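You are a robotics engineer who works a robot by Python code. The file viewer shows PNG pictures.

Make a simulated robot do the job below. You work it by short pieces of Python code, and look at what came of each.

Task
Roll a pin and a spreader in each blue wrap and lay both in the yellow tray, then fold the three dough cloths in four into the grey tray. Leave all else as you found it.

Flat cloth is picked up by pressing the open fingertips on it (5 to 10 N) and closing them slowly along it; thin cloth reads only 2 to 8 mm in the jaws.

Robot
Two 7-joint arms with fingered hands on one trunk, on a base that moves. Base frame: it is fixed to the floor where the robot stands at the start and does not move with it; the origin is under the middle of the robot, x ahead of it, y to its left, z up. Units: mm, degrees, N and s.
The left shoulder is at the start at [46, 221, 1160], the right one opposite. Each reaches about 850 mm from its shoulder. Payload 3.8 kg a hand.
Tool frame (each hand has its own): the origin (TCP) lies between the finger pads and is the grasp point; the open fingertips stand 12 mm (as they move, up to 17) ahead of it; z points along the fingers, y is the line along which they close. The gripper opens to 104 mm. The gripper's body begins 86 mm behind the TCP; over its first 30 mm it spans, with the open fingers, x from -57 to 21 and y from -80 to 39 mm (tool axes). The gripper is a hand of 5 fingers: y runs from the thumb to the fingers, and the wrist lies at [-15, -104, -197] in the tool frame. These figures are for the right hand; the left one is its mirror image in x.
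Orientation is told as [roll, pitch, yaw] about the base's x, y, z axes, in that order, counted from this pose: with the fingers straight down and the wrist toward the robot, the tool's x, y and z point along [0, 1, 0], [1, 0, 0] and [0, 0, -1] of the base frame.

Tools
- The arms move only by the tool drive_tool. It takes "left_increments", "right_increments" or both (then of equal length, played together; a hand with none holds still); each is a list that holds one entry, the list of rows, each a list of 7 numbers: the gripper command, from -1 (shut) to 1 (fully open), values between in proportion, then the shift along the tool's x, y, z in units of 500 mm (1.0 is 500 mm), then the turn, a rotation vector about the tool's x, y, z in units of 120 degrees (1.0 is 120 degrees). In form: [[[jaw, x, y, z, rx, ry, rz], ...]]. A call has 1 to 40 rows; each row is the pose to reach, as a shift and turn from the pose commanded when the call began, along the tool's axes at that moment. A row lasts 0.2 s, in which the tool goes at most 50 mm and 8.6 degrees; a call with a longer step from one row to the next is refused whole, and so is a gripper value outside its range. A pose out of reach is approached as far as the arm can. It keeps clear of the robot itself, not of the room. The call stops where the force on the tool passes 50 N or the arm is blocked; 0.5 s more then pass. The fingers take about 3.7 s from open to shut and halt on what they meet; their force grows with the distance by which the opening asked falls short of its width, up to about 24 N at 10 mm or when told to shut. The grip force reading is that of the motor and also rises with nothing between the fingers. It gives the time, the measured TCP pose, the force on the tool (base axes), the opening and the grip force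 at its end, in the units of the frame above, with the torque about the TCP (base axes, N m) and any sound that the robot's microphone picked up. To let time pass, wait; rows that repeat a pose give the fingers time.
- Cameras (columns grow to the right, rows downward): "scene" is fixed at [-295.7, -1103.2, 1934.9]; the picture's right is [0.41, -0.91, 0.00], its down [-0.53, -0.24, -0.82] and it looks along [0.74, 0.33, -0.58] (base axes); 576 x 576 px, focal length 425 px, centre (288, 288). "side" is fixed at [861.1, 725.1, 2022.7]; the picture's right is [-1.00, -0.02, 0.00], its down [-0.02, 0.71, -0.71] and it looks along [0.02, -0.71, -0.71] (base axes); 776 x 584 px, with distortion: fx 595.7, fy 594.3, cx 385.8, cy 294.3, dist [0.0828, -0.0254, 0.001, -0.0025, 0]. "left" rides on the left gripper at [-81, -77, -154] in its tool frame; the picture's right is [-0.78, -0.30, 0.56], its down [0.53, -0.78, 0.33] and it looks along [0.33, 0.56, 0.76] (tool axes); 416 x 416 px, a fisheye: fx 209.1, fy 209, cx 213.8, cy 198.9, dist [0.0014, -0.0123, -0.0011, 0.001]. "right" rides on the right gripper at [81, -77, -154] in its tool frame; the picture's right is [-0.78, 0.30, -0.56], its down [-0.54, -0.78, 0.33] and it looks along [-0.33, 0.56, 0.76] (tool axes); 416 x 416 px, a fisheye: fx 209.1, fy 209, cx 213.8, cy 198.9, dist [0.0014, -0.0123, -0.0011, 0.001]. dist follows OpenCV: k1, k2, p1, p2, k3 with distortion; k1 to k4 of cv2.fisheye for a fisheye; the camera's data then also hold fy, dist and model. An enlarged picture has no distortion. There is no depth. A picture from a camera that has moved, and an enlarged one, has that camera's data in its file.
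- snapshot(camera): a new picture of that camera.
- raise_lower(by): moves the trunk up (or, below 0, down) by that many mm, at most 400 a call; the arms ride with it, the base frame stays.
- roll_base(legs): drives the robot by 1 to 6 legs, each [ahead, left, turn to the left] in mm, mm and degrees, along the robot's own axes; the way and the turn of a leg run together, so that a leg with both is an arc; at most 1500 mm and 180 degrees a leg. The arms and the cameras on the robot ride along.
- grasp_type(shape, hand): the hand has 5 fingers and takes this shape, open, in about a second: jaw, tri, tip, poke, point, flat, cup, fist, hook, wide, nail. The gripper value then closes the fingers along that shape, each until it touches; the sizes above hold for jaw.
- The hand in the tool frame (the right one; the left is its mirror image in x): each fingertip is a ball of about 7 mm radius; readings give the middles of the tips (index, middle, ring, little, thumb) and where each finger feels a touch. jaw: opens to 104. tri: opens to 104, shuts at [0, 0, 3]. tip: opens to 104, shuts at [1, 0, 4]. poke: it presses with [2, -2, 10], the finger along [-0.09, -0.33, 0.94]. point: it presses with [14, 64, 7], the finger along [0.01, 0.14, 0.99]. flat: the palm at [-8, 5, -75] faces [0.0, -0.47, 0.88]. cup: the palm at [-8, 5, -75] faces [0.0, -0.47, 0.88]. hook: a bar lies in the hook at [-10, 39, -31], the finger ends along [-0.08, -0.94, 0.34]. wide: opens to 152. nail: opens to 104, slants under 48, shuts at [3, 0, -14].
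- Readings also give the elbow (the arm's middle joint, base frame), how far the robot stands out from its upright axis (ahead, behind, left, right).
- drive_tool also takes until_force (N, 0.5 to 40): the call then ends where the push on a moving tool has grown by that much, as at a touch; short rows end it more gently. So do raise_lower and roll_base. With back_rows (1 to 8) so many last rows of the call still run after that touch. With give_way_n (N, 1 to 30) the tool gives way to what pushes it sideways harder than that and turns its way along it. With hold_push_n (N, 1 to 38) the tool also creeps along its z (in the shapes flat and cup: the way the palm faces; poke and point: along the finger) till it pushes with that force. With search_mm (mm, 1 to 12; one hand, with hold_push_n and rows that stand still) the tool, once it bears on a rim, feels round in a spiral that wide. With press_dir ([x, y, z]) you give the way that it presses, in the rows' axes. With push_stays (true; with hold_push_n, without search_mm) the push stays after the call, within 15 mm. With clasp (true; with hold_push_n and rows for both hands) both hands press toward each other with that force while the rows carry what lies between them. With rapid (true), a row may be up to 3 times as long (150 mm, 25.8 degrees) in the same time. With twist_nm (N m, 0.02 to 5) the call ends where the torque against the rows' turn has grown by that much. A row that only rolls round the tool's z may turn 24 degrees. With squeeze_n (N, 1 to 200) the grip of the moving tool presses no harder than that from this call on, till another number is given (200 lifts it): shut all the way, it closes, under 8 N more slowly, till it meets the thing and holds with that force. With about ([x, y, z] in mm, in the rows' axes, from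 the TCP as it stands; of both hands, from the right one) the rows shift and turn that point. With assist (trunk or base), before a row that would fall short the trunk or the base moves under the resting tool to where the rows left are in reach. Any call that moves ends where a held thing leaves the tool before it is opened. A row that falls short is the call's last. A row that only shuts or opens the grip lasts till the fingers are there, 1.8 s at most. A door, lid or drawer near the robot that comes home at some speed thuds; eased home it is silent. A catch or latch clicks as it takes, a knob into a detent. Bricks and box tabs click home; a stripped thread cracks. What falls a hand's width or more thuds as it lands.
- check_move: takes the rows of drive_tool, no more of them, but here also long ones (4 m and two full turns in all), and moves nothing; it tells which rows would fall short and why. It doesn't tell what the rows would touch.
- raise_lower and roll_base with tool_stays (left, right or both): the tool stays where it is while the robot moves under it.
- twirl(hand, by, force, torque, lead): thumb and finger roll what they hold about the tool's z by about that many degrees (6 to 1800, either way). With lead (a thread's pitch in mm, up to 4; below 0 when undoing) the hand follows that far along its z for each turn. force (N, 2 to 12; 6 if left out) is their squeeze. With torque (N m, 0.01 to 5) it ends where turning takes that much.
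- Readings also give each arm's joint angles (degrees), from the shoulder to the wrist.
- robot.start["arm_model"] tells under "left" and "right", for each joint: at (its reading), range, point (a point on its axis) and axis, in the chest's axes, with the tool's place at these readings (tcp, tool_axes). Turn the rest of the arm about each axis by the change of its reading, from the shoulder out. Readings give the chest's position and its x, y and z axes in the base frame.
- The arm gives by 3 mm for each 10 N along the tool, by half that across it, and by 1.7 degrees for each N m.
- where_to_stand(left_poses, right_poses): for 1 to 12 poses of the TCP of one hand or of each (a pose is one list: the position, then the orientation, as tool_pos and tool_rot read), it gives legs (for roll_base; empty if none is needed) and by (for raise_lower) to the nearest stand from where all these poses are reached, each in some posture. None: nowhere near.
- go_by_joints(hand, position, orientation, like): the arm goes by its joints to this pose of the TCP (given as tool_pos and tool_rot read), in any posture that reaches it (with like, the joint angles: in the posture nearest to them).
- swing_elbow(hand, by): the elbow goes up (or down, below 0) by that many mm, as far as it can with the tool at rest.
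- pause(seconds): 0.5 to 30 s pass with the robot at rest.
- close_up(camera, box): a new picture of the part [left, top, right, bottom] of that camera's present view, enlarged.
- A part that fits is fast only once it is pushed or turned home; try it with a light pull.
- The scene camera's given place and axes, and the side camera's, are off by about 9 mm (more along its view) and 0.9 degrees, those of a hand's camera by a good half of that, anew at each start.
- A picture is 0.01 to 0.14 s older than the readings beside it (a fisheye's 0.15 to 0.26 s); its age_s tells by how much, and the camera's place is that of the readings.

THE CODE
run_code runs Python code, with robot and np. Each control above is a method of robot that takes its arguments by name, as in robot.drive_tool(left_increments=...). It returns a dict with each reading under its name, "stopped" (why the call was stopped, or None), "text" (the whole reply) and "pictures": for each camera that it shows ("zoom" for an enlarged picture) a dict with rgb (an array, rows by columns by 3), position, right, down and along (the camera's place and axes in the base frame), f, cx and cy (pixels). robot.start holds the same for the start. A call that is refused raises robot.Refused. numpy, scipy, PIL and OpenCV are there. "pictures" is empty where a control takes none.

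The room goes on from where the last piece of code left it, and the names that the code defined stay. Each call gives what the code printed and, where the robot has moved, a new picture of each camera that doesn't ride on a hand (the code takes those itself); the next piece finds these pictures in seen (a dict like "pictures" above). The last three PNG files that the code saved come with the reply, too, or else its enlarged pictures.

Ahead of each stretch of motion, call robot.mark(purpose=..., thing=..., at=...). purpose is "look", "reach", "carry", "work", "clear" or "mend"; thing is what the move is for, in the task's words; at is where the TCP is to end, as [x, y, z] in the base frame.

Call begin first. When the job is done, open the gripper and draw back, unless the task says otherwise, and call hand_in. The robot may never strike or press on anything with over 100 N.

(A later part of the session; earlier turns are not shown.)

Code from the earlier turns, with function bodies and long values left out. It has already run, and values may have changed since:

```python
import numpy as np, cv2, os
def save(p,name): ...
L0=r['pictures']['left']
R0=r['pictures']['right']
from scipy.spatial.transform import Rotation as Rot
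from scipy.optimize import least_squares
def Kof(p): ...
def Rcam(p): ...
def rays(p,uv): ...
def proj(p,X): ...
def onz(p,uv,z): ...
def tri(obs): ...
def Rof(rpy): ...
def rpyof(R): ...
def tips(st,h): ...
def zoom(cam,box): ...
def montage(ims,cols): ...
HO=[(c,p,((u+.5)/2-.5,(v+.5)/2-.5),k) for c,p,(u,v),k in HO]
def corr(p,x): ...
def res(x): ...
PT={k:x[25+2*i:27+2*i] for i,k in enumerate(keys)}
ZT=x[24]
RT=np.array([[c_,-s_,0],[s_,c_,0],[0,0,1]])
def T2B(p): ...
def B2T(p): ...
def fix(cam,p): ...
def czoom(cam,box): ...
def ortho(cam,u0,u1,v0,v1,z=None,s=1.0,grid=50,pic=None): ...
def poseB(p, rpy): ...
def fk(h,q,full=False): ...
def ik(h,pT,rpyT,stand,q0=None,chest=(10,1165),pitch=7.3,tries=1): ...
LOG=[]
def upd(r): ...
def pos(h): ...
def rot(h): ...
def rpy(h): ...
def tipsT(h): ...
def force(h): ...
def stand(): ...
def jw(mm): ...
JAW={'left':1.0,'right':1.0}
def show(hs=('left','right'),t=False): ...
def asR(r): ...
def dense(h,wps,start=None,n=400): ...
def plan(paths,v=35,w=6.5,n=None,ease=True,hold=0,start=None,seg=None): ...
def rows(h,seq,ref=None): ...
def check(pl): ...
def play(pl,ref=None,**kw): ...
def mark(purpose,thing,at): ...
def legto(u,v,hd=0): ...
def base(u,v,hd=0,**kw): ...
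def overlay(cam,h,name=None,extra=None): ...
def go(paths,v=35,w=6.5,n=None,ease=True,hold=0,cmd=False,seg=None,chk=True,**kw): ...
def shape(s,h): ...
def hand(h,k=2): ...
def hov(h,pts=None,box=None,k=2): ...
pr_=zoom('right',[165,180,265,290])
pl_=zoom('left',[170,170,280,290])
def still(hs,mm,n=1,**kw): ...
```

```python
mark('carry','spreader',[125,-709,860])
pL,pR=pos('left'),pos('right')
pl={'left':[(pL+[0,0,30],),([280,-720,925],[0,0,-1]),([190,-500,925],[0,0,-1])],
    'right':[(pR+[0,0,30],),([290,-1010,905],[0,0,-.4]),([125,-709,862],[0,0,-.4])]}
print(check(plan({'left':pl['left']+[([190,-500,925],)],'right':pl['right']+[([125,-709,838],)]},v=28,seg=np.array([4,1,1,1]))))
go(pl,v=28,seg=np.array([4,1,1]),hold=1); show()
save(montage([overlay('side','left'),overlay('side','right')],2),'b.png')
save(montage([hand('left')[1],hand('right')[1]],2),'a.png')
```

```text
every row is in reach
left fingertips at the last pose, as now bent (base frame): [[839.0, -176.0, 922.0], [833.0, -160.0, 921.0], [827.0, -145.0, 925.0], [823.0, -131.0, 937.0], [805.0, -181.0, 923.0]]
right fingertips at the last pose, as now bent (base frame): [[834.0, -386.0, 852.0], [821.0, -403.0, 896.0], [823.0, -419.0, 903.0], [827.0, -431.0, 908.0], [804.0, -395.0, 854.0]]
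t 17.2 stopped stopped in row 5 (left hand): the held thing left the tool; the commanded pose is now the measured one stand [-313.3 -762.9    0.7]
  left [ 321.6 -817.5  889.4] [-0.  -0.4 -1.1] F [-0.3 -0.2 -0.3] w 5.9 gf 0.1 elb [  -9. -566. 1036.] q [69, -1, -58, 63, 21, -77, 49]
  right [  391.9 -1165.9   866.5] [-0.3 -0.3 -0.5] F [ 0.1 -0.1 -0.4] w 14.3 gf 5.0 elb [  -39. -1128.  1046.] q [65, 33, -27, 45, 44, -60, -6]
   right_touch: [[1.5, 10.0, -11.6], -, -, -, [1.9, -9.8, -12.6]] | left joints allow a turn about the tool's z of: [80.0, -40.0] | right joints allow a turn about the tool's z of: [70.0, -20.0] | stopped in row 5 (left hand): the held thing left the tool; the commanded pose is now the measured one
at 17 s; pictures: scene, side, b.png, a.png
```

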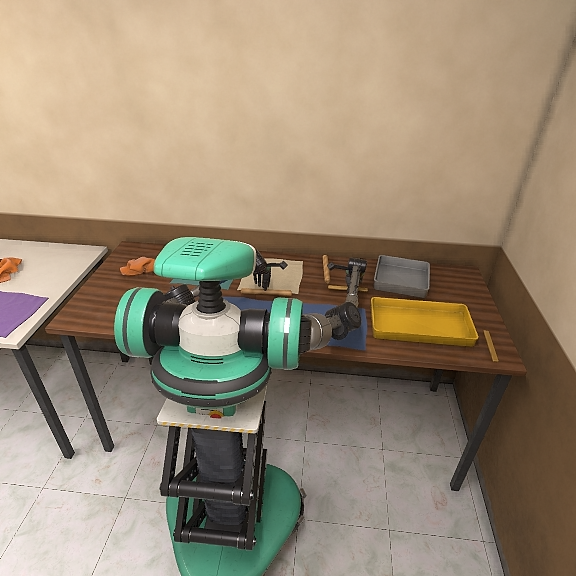

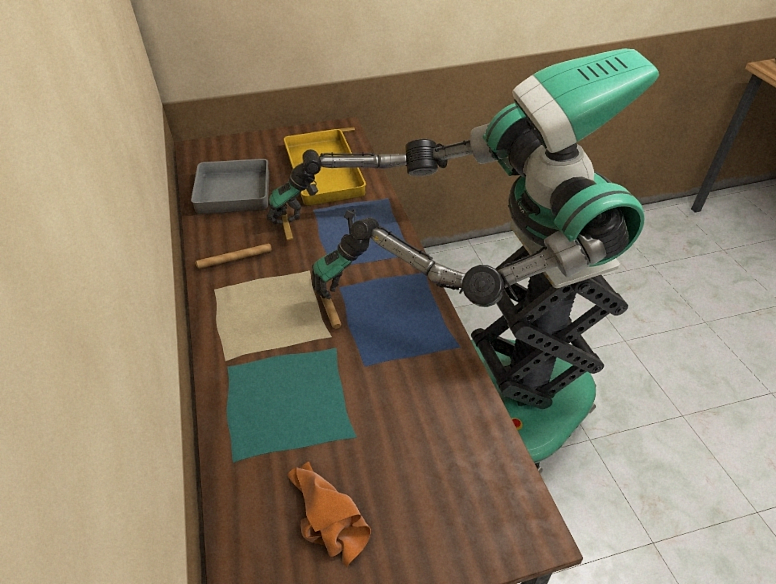

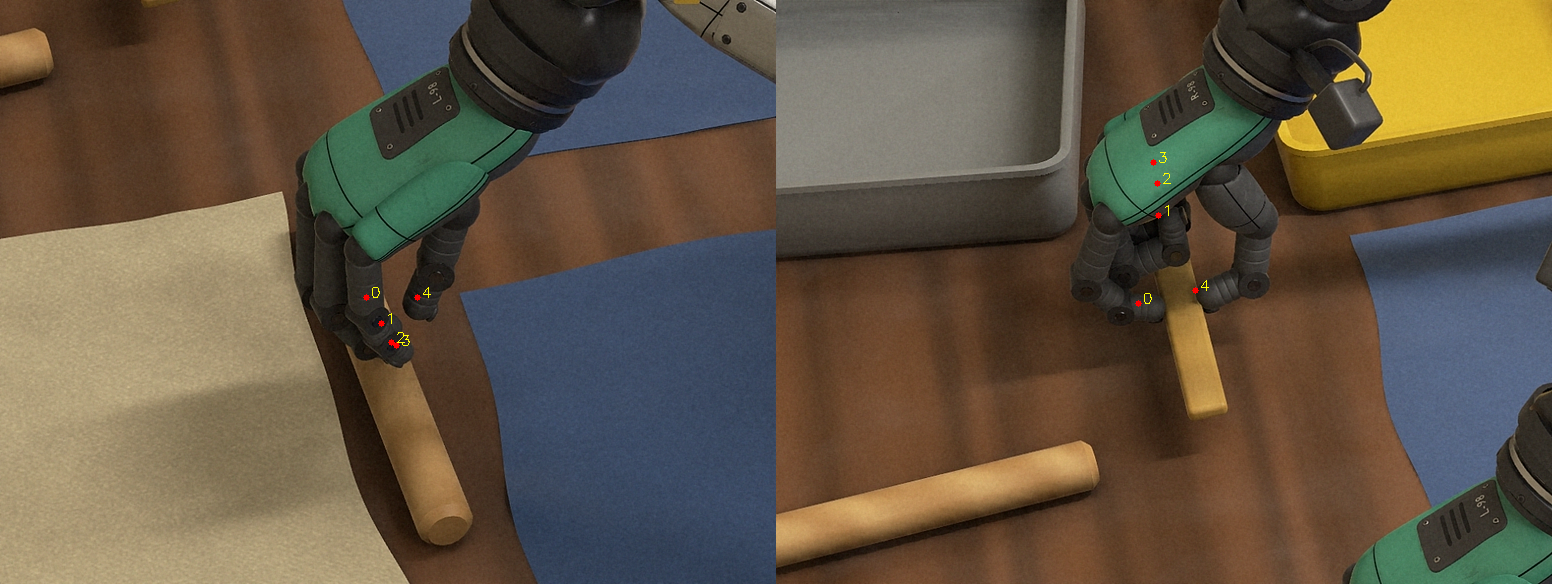

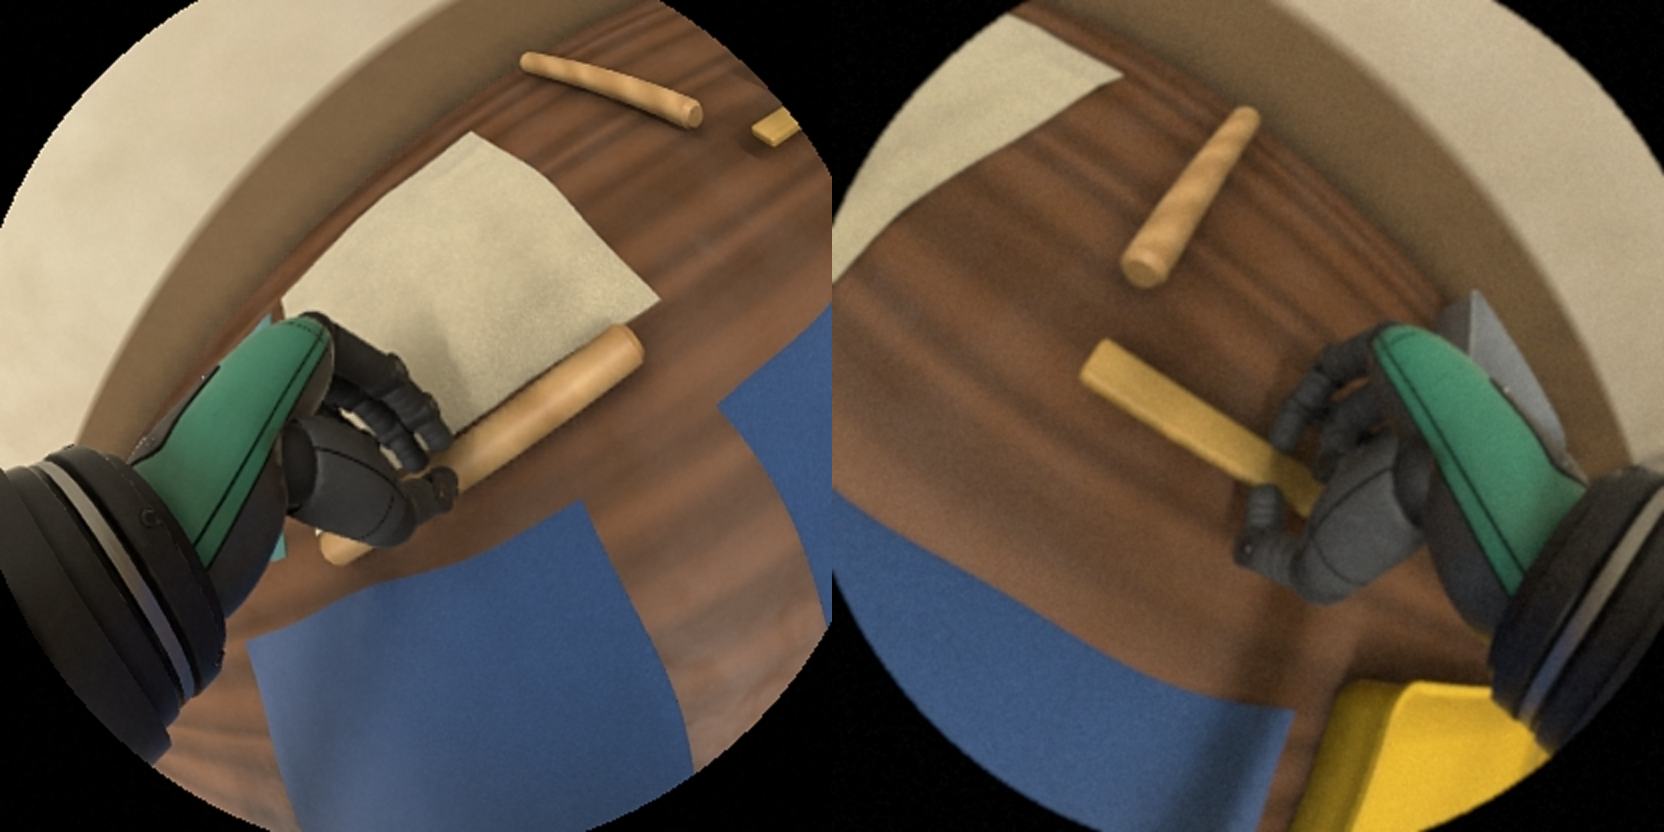

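```python
pl_,_=hand('left')
save(montage([ortho('scene',280,380,-950,-670,z=ZT+12.5,s=3,grid=20),ortho('side',280,380,-950,-670,z=ZT+12.5,s=3,grid=20),ortho('left',280,380,-950,-670,z=ZT+12.5,s=3,grid=20,pic=pl_)],1),'a.png')
```

```text
at 17 s; pictures: a.png
```

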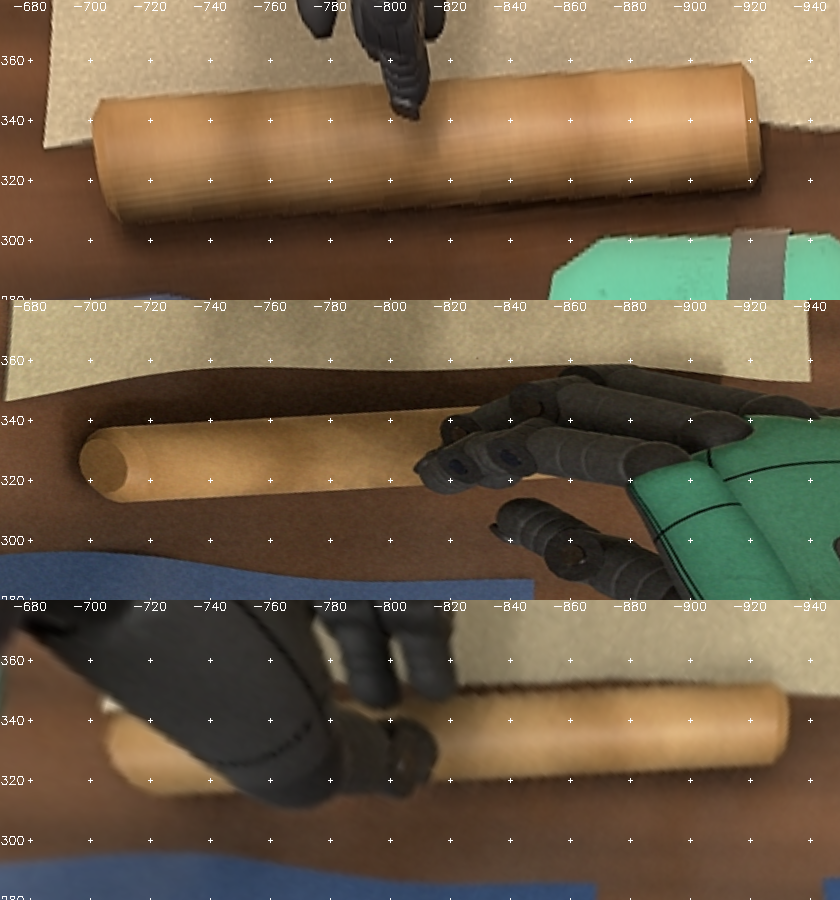

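```python
mark('mend','pin',[332,-816,856])
go({'left':[([332,-816,882],[0,0,3],38)]},n=6,ease=False)
go({'left':[([332,-816,862],[0,0,3],38)]},v=12,ease=False)
go({'left':[([332,-816,855],[0,0,3],36)]},v=3,ease=False,until_force=2); show(['left'],t=True)
still('left',0,1,squeeze_n=10); show(['left'],t=True)
save(montage([overlay('side','left'),cv2.resize(zoom('left',[170,170,280,290])['rgb'],None,fx=1.4,fy=1.4)],2),'b.png')
```

```text
t 21.1 stopped None stand [-313.3 -762.9    0.7]
  left [ 332.  -816.2  854.3] [-0.2  0.1  2.9] F [0.1 0.1 0.2] w 35.2 gf 0.1 elb [  -6. -575. 1043.] q [71, -2, -64, 55, 24, -72, 55]
    tips [[357.0, -820.3, 850.4], [356.4, -803.3, 850.0], [354.7, -787.1, 855.1], [356.9, -771.4, 866.1], [305.5, -817.5, 851.4]]
   right_touch: [[2.2, 8.6, -10.2], -, -, -, [1.7, -11.1, -12.8]] | left joints allow a turn about the tool's z of: [70.0, -30.0]
t 23.2 stopped None stand [-313.3 -762.9    0.7]
  left [ 331.3 -816.5  854.5] [-0.1  0.1  2.9] F [ 0.  -0.2 -0.1] w 20.2 gf 9.8 elb [  -7. -574. 1042.] q [71, -2, -64, 56, 23, -72, 55]
    tips [[349.4, -821.5, 850.1], [347.7, -804.7, 850.8], [345.8, -789.7, 854.0], [342.7, -772.2, 866.4], [315.0, -818.4, 851.6]]
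   left_mean force: [0.12, 0.07, 0.04] | left_touch: [[-6.2, 13.4, 3.1], [9.9, 11.7, 4.0], [27.5, 10.9, 0.5], -, [-0.8, -11.5, 1.5]] | right_mean force: [0.04, 0.11, -0.21] | right_touch: [[1.3, 9.2, -10.0], -, -, -, [1.9, -11.7, -13.1]] | left joints allow a turn about the tool's z of: [70.0, -30.0]
at 23 s; pictures: scene, side, b.png
```

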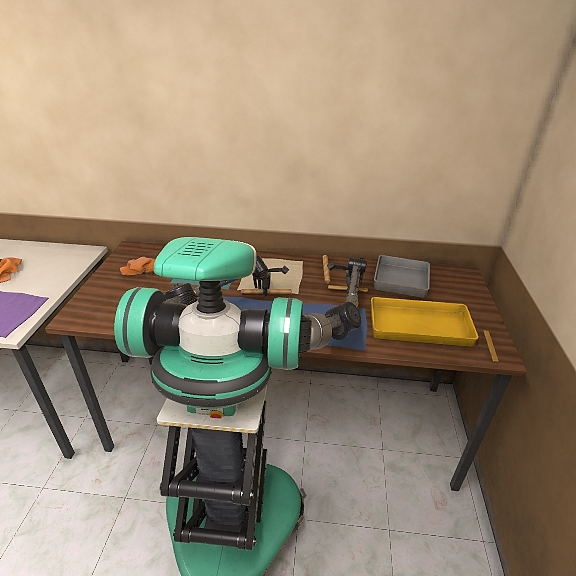

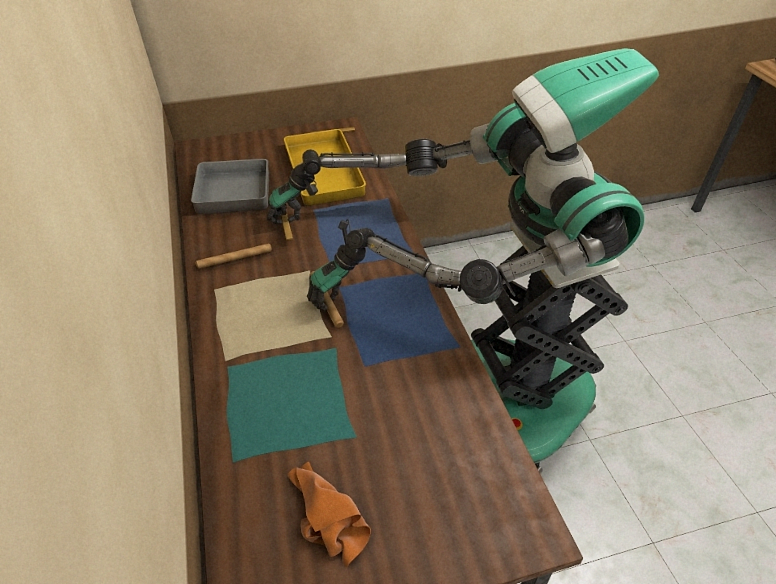

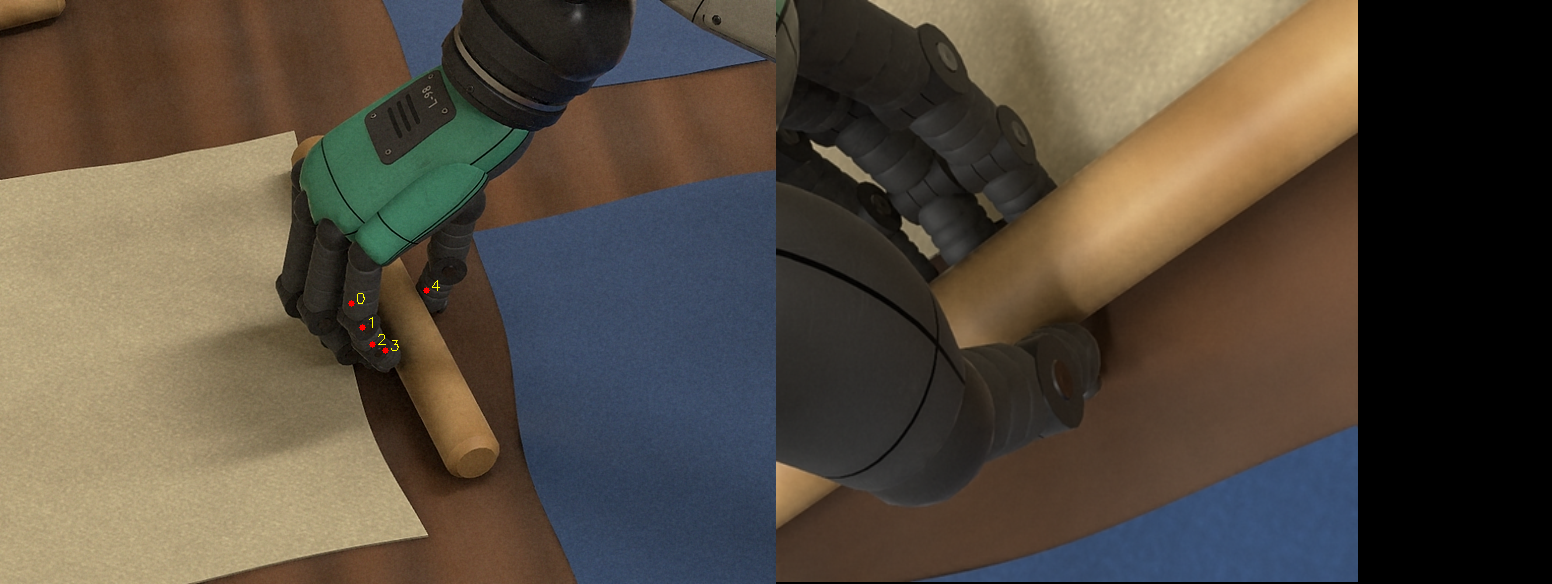

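```python
mark('carry','spreader',[125,-709,862])
pL,pR=pos('left'),pos('right')
pl={'left':[(pL+[0,0,25],),([280,-720,915],[0,0,0]),([190,-500,915],[0,0,-3])],
    'right':[(pR+[-6,6,15],),([290,-1010,895],[0,0,-.4]),([125,-709,864],[0,0,-.4])]}
go(pl,v=28,seg=np.array([3,1,1]),hold=1); show()
save(montage([overlay('side','left'),overlay('side','right')],2),'b.png')
save(montage([hand('left')[1],hand('right')[1]],2),'a.png')
```

```text
t 28.7 stopped None stand [-313.3 -762.9    0.7]
  left [ 190.  -499.2  915.4] [ 0.1  0.  -2.7] F [ 0.1 -0.  -1.2] w 20.7 gf 10.0 elb [-173. -280. 1070.] q [48, 66, -42, 119, 50, -71, 42]
  right [ 124.1 -708.7  863.9] [ 0.1  0.  -0.3] F [ 0.1 -0.1 -0.1] w 14.3 gf 5.6 elb [  -89. -1004.   928.] q [42, 10, -58, 112, 3, -102, 60]
   left_touch: [[-6.2, 12.2, 2.8], [11.2, 12.5, 3.3], [27.0, 10.8, 0.4], -, [1.6, -12.3, 2.2]] | right_touch: [[1.8, 9.1, -11.2], -, -, -, [3.6, -11.2, -12.8]] | left joints allow a turn about the tool's z of: [200.0, -130.0] | right joints allow a turn about the tool's z of: [20.0, -240.0]
at 29 s; pictures: scene, side, b.png, a.png
```

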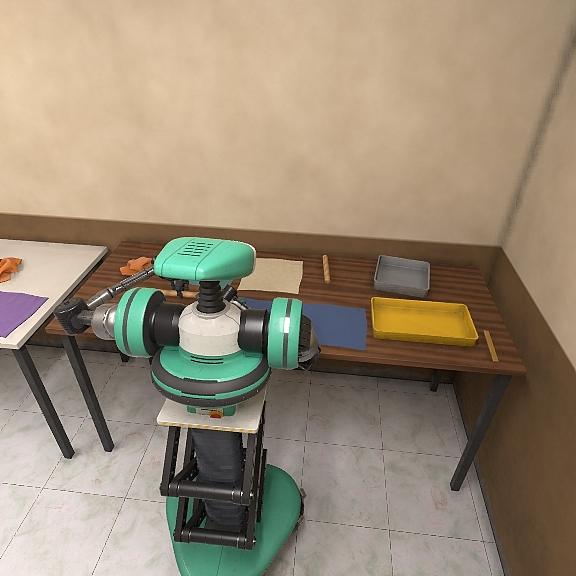

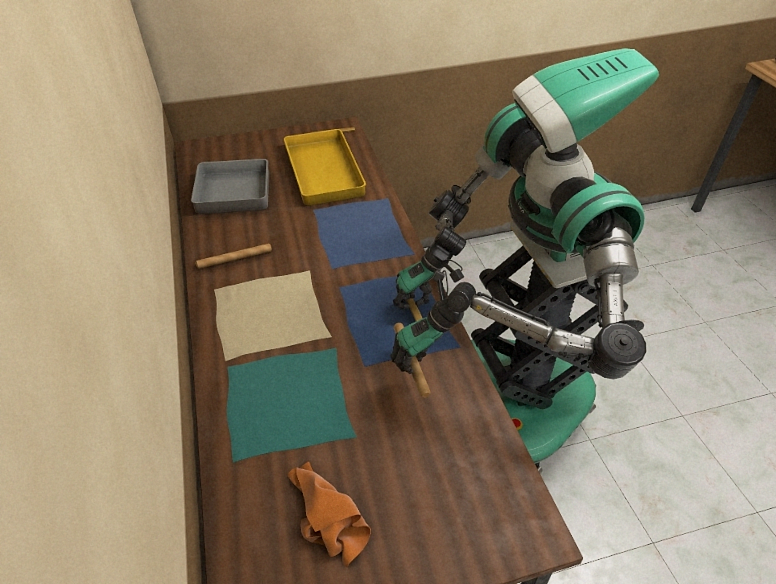

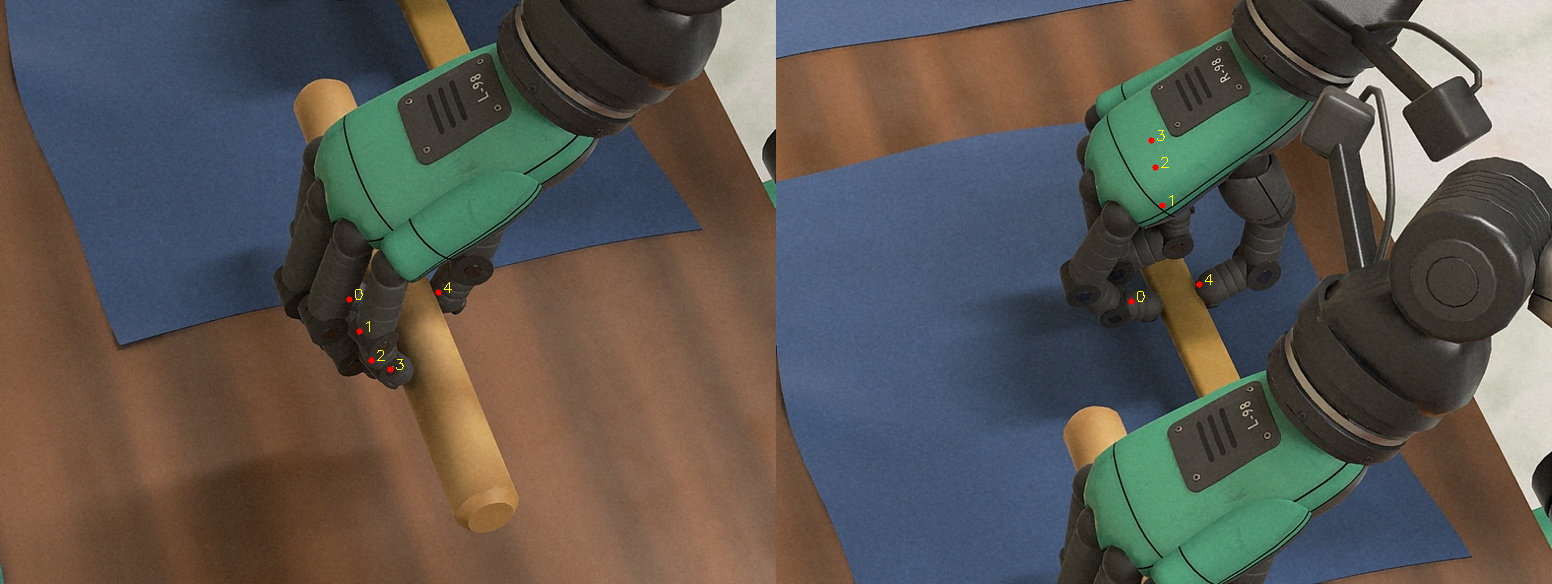

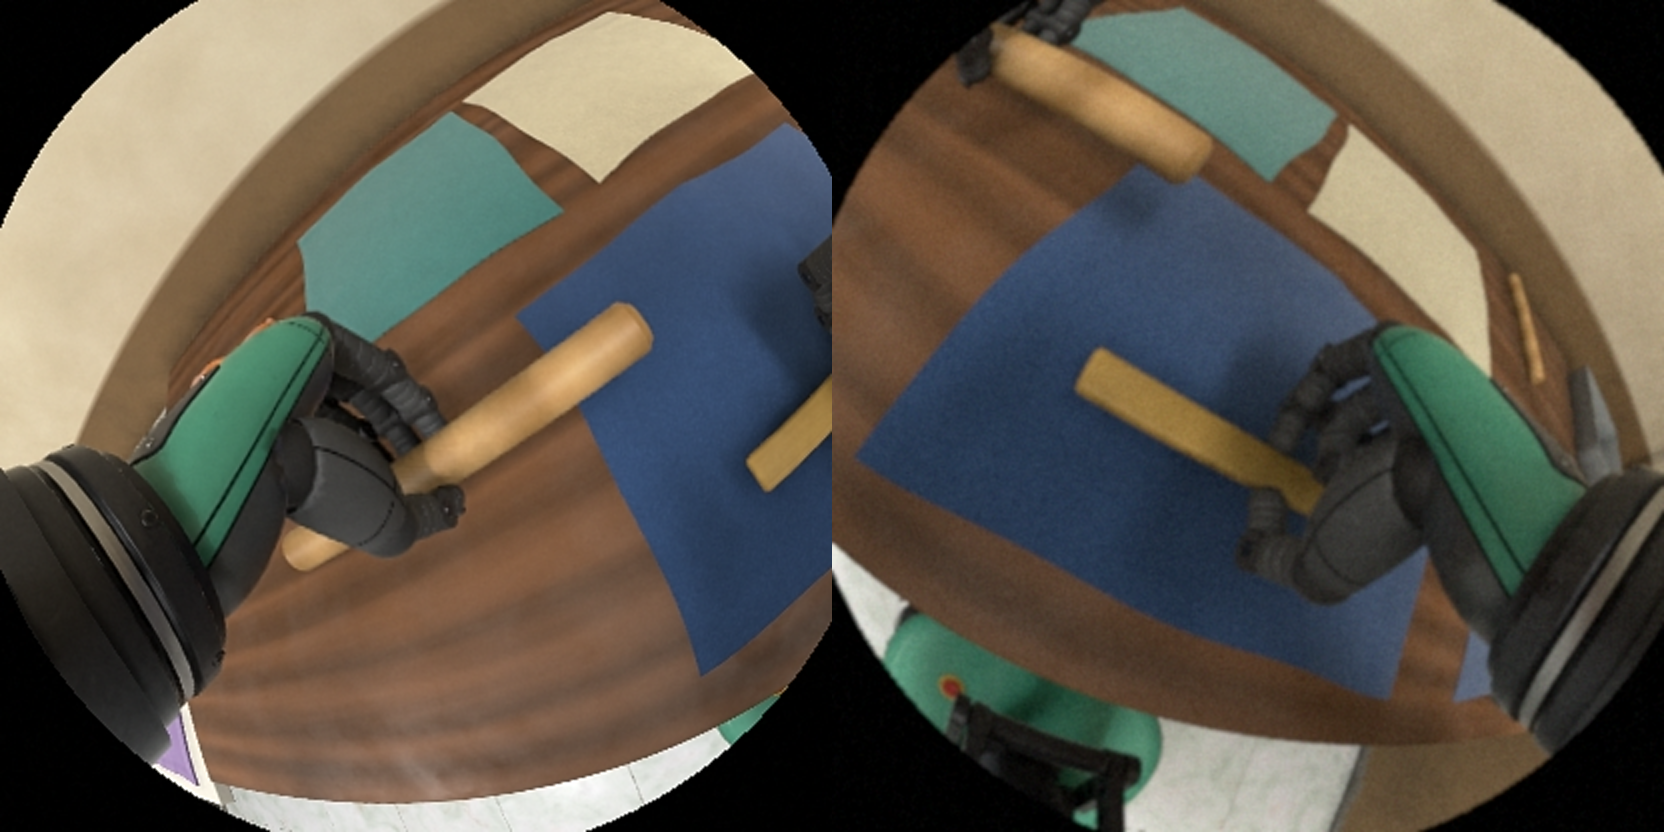

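```python
CAMT={}
for h,P in(('left',L0),('right',R0)):
    Rt=Rof(robot.start[h+'_tool_rot']); pt=np.array(robot.start[h+'_tool_pos'])
    CAMT[h]=(Rt.T@(P['position']-pt),Rt.T@Rcam(P).T)
def toolof(h,p):
    Rt=Rcam(p).T@CAMT[h][1].T; return p['position']-Rt@CAMT[h][0],Rt
def hcorr(h,p,x,d=np.zeros(6)):
    pt,Rt=toolof(h,p); Rd=Rot.from_rotvec(np.radians(d[3:])).as_matrix(); Rt2=Rd@Rt
    q=dict(p); q['position']=pt+d[:3]+Rt2@(CAMT[h][0]+x[:3]); R=Rt2@Rot.from_rotvec(np.radians(x[3:])).as_matrix()@CAMT[h][1]
    q['right'],q['down'],q['along']=R.T; return q
L2=robot.snapshot(camera='left')['pictures']['left']; R2=robot.snapshot(camera='right')['pictures']['right']; L1=pl_
f2=lambda L,o=0:[(((u-o+.5)/2-.5,(v+.5)/2-.5),k) for (u,v),k in L]
HP=[('left',L0,[(uv,k) for c,p,uv,k in HO if c=='left']),('right',R0,[(uv,k) for c,p,uv,k in HO if c=='right']),
 ('left',L1,f2([((471,131),'beige fr'),((660,298),'beige nr'),((718,406),'wrapB fl'),((584,501),'wrapA fr'),((248,642),'wrapA fl'),((280,297),'beige fl')])),
 ('left',L2,f2([((516,316),'wrapA fl'),((701,677),'wrapA nl'),((564,211),'green nr'),((451,111),'green fr'),((298,241),'green fl'),((601,182),'beige nl'),((462,103),'beige fl'),((612,12),'beige fr'),((784,124),'wrapA fr')])),
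 ('right',R2,f2([((858,456),'wrapA nl'),((1140,165),'wrapA fl'),((1391,700),'wrapA nr'),((1453,701),'wrapB nl'),((1274,181),'green nr'),((1310,211),'beige nl'),((1338,111),'green fr'),((1345,122),'beige fl'),((1184,8),'green fl'),((1479,248),'beige fr')],832))]
# fingertips seen by own camera (tool coords, 2x pixel)
FT=[('left',L0,[-5.8,30.9,4.2],(428,406)),('left',L0,[11.3,31.7,4.0],(402,422)),('left',L0,[27.6,32.1,0.5],(373,433)),('left',L0,[0.4,-31.5,3.0],(459,527)),
    ('right',R0,[2.2,23.2,-14.1],(1291-832,424)),('right',R0,[2.4,-24.6,-14.4],(1261-832,517)),('right',R0,[-0.3,-59.1,1.6],(1220-832,603))]
def res2(x):
    C={'left':x[:6],'right':x[6:12]}; r=[]
    for i,(h,p,L) in enumerate(HP):
        d=x[13+6*i:19+6*i]; q=hcorr(h,p,C[h],d)
        for uv,k in L: r+=list((proj(q,np.r_[PT[k],ZT+(0 if 'tab' in k else 2)+x[12]])[0]-uv)/0.7)
        r+=list(d[:3]/4)+list(d[3:]/.3)
    for h,p,t,uv in FT:
        pt,Rt=toolof(h,p); r+=list((proj(hcorr(h,p,C[h]),pt+Rt@t)[0]-(np.array(uv)/2-.25))/1.0)
    r+=list(x[[0,1,2,6,7,8]]/4)+list(x[[3,4,5,9,10,11]]/.45)+[x[12]/1.5]
    return np.array(r)
s2=least_squares(res2,np.zeros(13+6*len(HP)),loss='soft_l1'); print(s2.x[:12].reshape(2,6),s2.x[12]); D=s2.x[13:].reshape(-1,6); print(np.c_[D[:,:3]@RT,D[:,3:]]); print(np.abs(s2.fun).max(),np.sqrt((s2.fun**2).mean()))
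HC={'left':s2.x[:6],'right':s2.x[6:12]}
def hpic(h):
    return hcorr(h,robot.snapshot(camera=h)['pictures'][h],HC[h])
def hzoom(h,box):
    z=zoom(h,box); p=robot.snapshot(camera=h)['pictures'][h]; q=hcorr(h,p,HC[h]); M=Rcam(q).T@Rcam(p)
    z=dict(z); z['position']=q['position']
    for a in('right','down','along'): z[a]=M@z[a]
    return z
save(montage([ortho('right',0,320,-900,-400,z=ZT+32,s=2,grid=20,pic=hpic('right')),ortho('left',0,320,-760,-340,z=915,s=2,grid=20,pic=hpic('left'))],2),'a.png')
```

```text
[[ 3.21 -2.47 -0.65  0.33  0.36 -0.39]
 [-0.26  0.93  0.3   0.31  0.51  0.06]] -0.8366202809538045
[[ 4.12  6.25  6.25  0.18  0.17 -0.61]
 [-2.49 -2.23  0.33 -0.17  0.   -0.16]
 [ 0.51  3.88  2.01  0.08  0.1   0.19]
 [-1.7   1.87  3.24 -0.11 -0.25  0.28]
 [-7.49  0.49 -3.99  0.31  0.54  0.22]]
11.427920546601484 1.658377233847642
at 29 s; pictures: a.png
```

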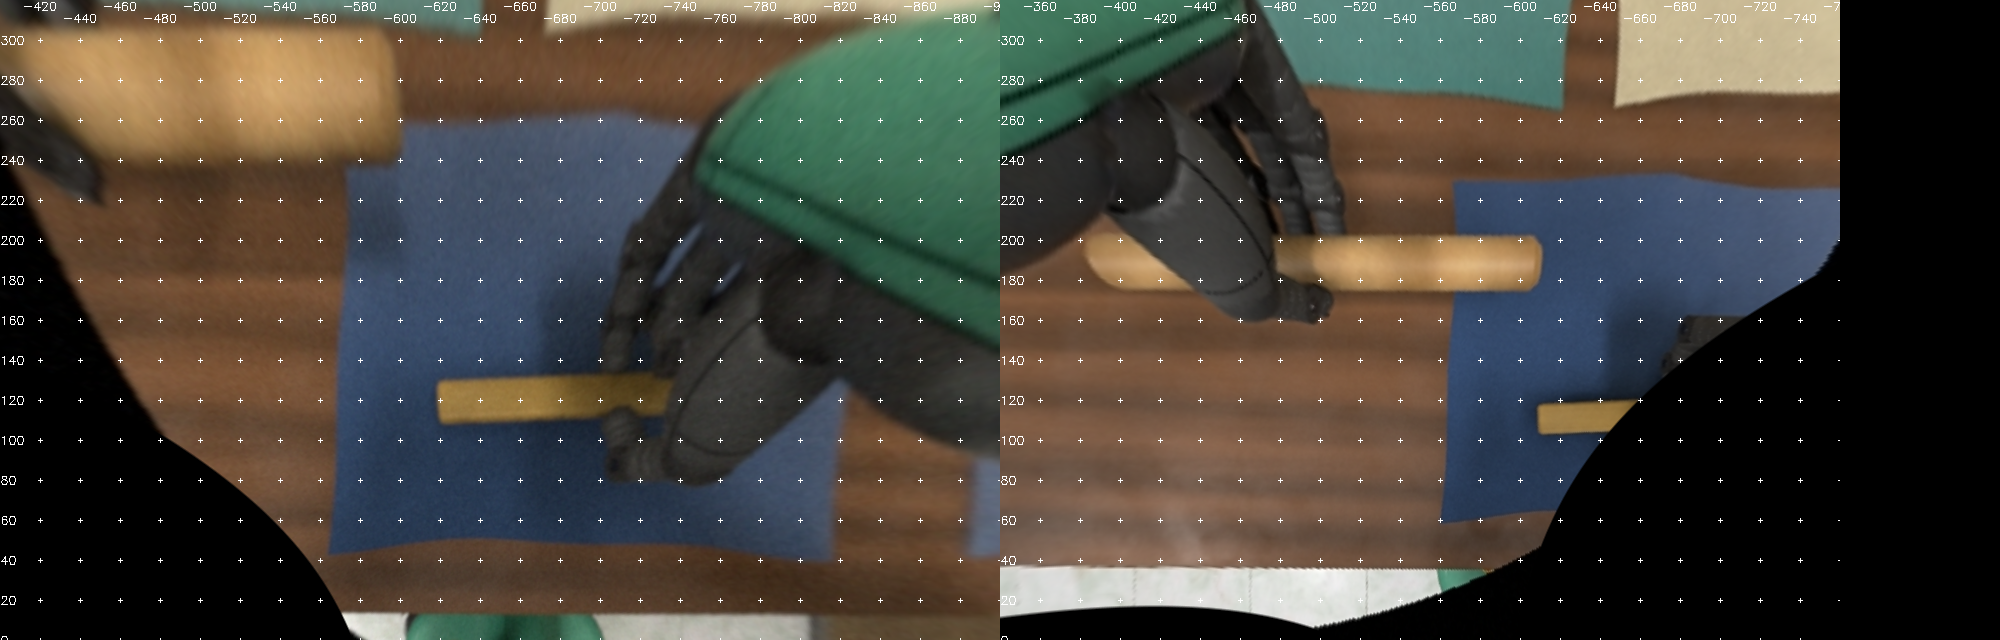

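```python
mark('carry','spreader',[129,-710,843])
go({'right':[([129,-710,849],[0,0,-2.4])]},v=8,ease=False)
go({'right':[([129,-710,836],[0,0,-2.4])]},v=2,ease=False,until_force=1.5); show(['right'],t=True)
```

```text
t 31.2 stopped stopped in row 6 (right hand): the force on the tool changed by as much as was asked; the commanded pose now lies on the row's line, as far along as the tool got stand [-313.3 -762.9    0.7]
  right [ 129.4 -710.3  841.1] [ 0.   0.  -2.6] F [-0.4 -0.2  0.7] w 14.3 gf 5.3 elb [  -92. -1008.   926.] q [41, 10, -59, 109, 2, -100, 63]
    tips [[143.7, -707.3, 854.4], [125.8, -718.7, 897.7], [123.5, -734.8, 904.9], [121.1, -746.6, 910.3], [112.2, -706.2, 856.0]]
   left_touch: [[-5.8, 13.2, 2.7], [11.2, 11.0, 3.4], [26.6, 11.0, 0.6], -, [-1.1, -12.8, 2.4]] | right_touch: [[1.9, 9.0, -11.9], -, -, -, [3.0, -11.1, -13.0]] | right joints allow a turn about the tool's z of: [30.0, -240.0] | stopped in row 6 (right hand): the force on the tool changed by as much as was asked; the commanded pose now lies on the row's line, as far along as the tool got
at 31 s; pictures: scene, side
```

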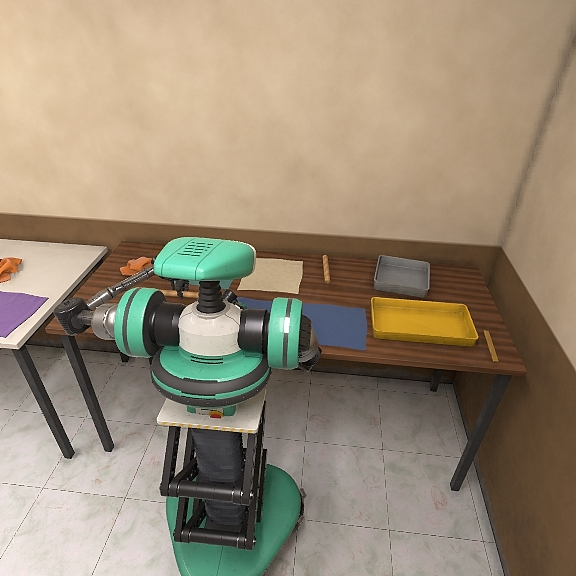

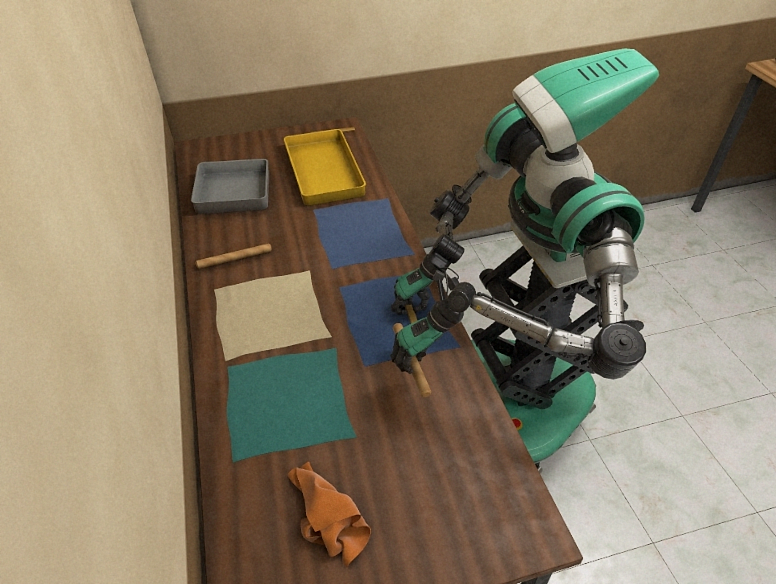

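```python
mark('clear','spreader',[85,-930,905])
p=pos('right')
go({'right':[(p+[0,0,1.5],None,30)]},n=4,ease=False,hold=1)
mark('carry','pin',[146,-708,868])
p=pos('right'); q=pos('left')
go({'right':[(p+[0,-3,30],[0,0,-1],32),([100,-860,905],[0,0,0],40),([85,-935,905],[0,0,0],40)],
    'left':[(q+[-2,0,0],),([160,-630,905],[0,0,-2.7]),([146,-708,874],[0,0,-2.7])]},v=28,seg=np.array([2.5,1,1]),hold=1); show()
save(montage([overlay('side','left'),ortho('left',0,300,-900,-520,z=ZT+6,s=2,grid=20,pic=hpic('left')),ortho('right',0,300,-900,-520,z=ZT+6,s=2,grid=20,pic=hpic('right')),ortho('left',0,300,-900,-520,z=874,s=2,grid=20,pic=hpic('left'))],2),'a.png')
```

```text
t 35.8 stopped None stand [-313.3 -762.9    0.7]
  left [ 145.6 -708.6  874.1] [-0.2 -0.1 -2.5] F [ 0.3  0.1 -0.5] w 18.9 gf 10.2 elb [ -85. -395.  988.] q [52, 34, -61, 121, 24, -92, 63]
  right [  85.4 -935.4  905.1] [-0.2 -0.3  0.1] F [ 0.  -0.2  0.2] w 39.8 gf 0.0 elb [ -196. -1197.   973.] q [20, 50, -24, 143, 27, -94, 51]
   left_touch: [[-6.1, 12.2, 3.1], [9.3, 11.6, 2.8], [27.8, 10.9, 1.7], -, [0.0, -12.9, 1.7]] | left joints allow a turn about the tool's z of: [230.0, -100.0] | right joints allow a turn about the tool's z of: [30.0, -240.0]
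at 36 s; pictures: scene, side, a.png
```

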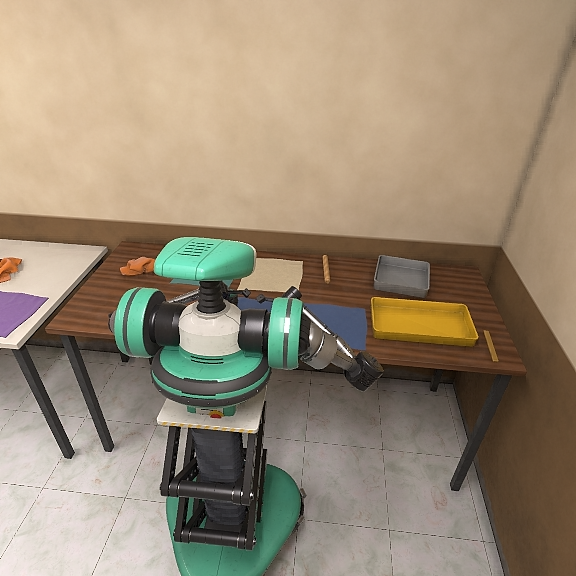

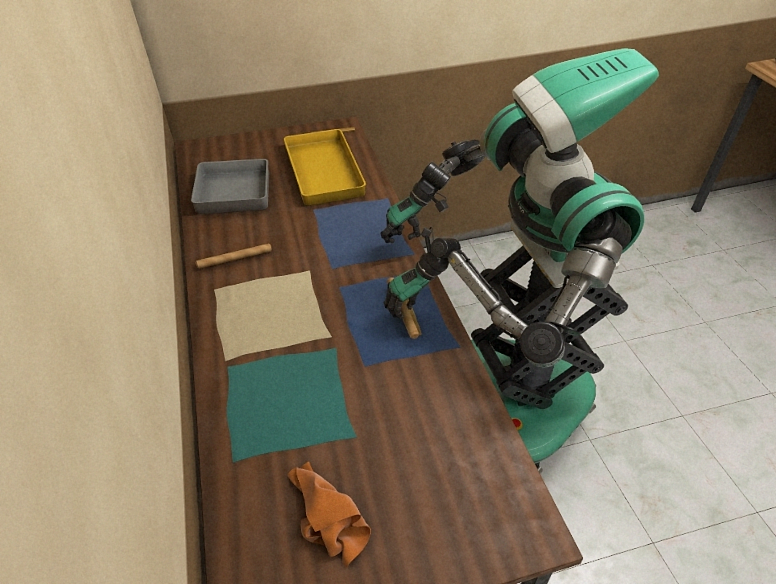

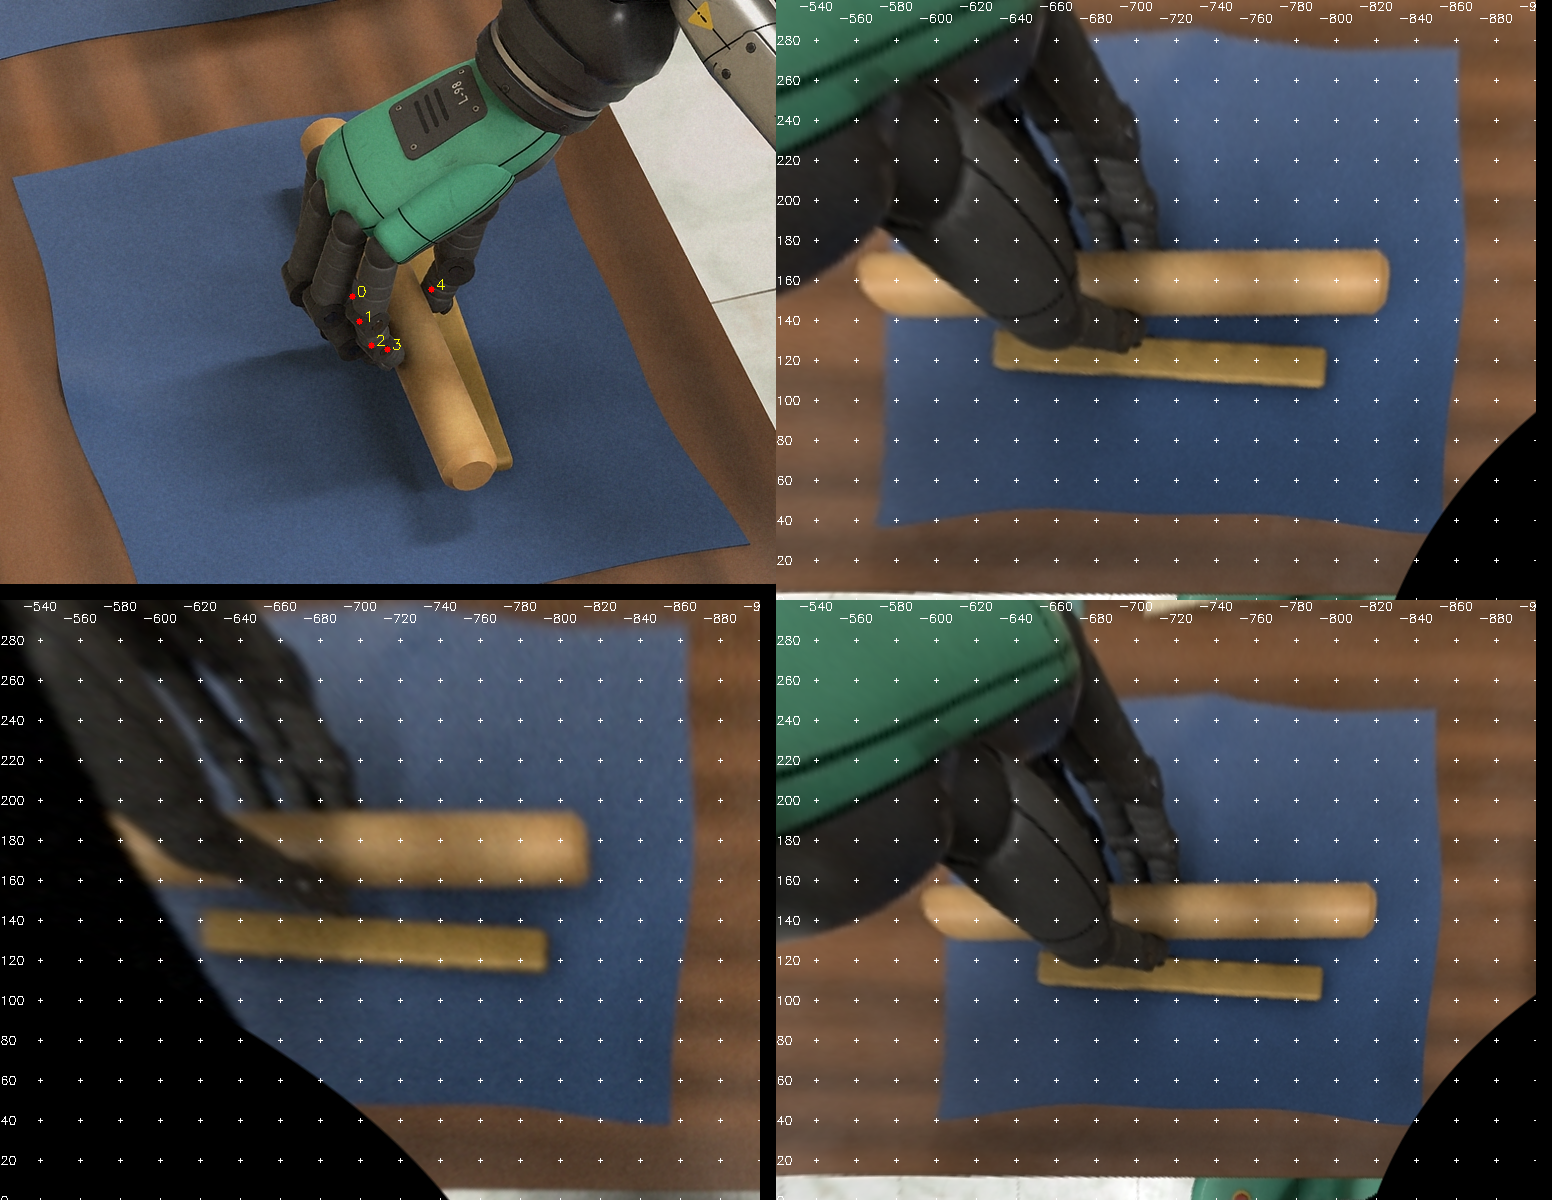

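```python
go({'left':[([147,-708,866],[0,0,-3.0])]},v=8,ease=False)
go({'left':[([147,-708,853],[0,0,-3.0])]},v=2,ease=False,until_force=1.5); show(['left'],t=True)
```

```text
t 37.9 stopped stopped in row 3 (left hand): the force on the tool changed by as much as was asked; the commanded pose now lies on the row's line, as far along as the tool got stand [-313.3 -762.9    0.7]
  left [ 147.5 -707.9  863.3] [ 0.2  0.  -3. ] F [ 0.1 -0.   0.5] w 18.7 gf 10.4 elb [ -87. -396.  985.] q [51, 34, -61, 120, 23, -90, 62]
    tips [[163.7, -714.7, 858.7], [165.2, -698.7, 859.5], [165.4, -680.7, 862.8], [163.3, -665.1, 875.5], [129.4, -707.1, 860.4]]
   left_touch: [[-6.0, 11.9, 3.3], [9.3, 11.3, 2.5], [27.6, 11.6, 0.8], -, [0.2, -13.3, 2.9]] | left joints allow a turn about the tool's z of: [230.0, -100.0] | stopped in row 3 (left hand): the force on the tool changed by as much as was asked; the commanded pose now lies on the row's line, as far along as the tool got
at 38 s; pictures: scene, side
```

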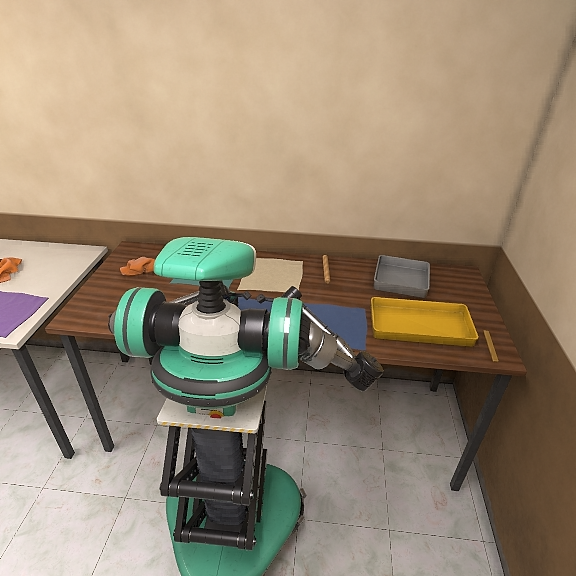

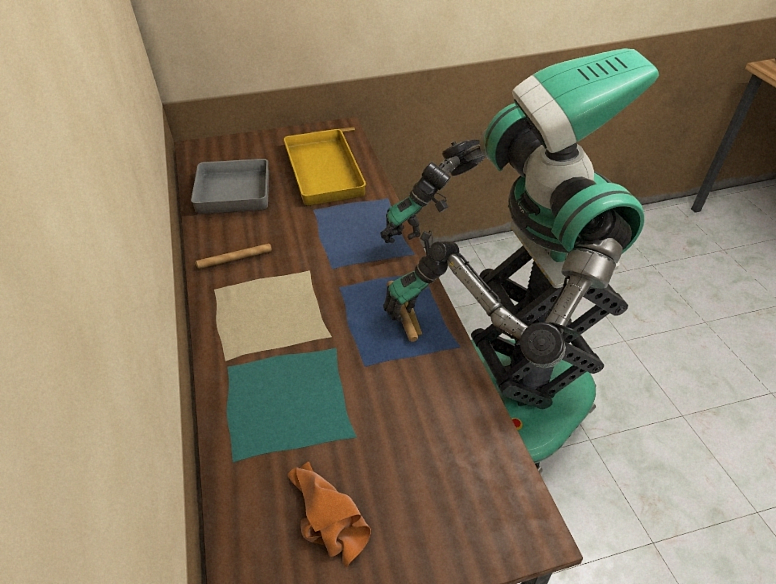

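```python
mark('clear','pin',[147,-708,895])
p=pos('left')
go({'left':[(p+[0,0,1],None,29)]},n=5,ease=False,hold=2); show(['left'])
shape('jaw','right')
p=pos('left')
pl={'left':[(p+[0,0,28],None,32),([95,-625,890],[0,-1.5,0],38),([72,-598,866],[0,-1.5,0],38)],
    'right':[([85,-930,905],None,85),([80,-845,890],[0,-1.5,0],50),([73,-814,870],[0,-1.5,0],38)]}
print(check(plan({'left':pl['left']+[([72,-598,848],)],'right':pl['right']+[([73,-814,852],)]})))
save(montage([overlay('side','left'),ortho('right',0,300,-900,-520,z=ZT+12,s=2,grid=20,pic=hpic('right'))],2),'a.png')
```

```text
t 40.1 stopped None stand [-313.3 -762.9    0.7]
  left [ 147.5 -707.8  863.7] [ 0.2 -0.1 -3. ] F [ 0.  -0.3  0.2] w 27.7 gf 0.0 elb [ -87. -396.  986.] q [51, 34, -61, 120, 23, -90, 62]
   left_mean force: [0.12, -0.21, 0.22] | right_mean force: [0.1, -0.2, 0.16] | left joints allow a turn about the tool's z of: [230.0, -100.0]
every row is in reach
left fingertips at the last pose, as now bent (base frame): [[761.0, -302.0, 844.0], [756.0, -286.0, 844.0], [751.0, -269.0, 848.0], [749.0, -256.0, 860.0], [716.0, -309.0, 844.0]]
right fingertips at the last pose, as now bent (base frame): [[856.0, -486.0, 851.0], [858.0, -504.0, 849.0], [865.0, -519.0, 853.0], [862.0, -536.0, 870.0], [747.0, -525.0, 849.0]]
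at 41 s; pictures: scene, side, a.png
```

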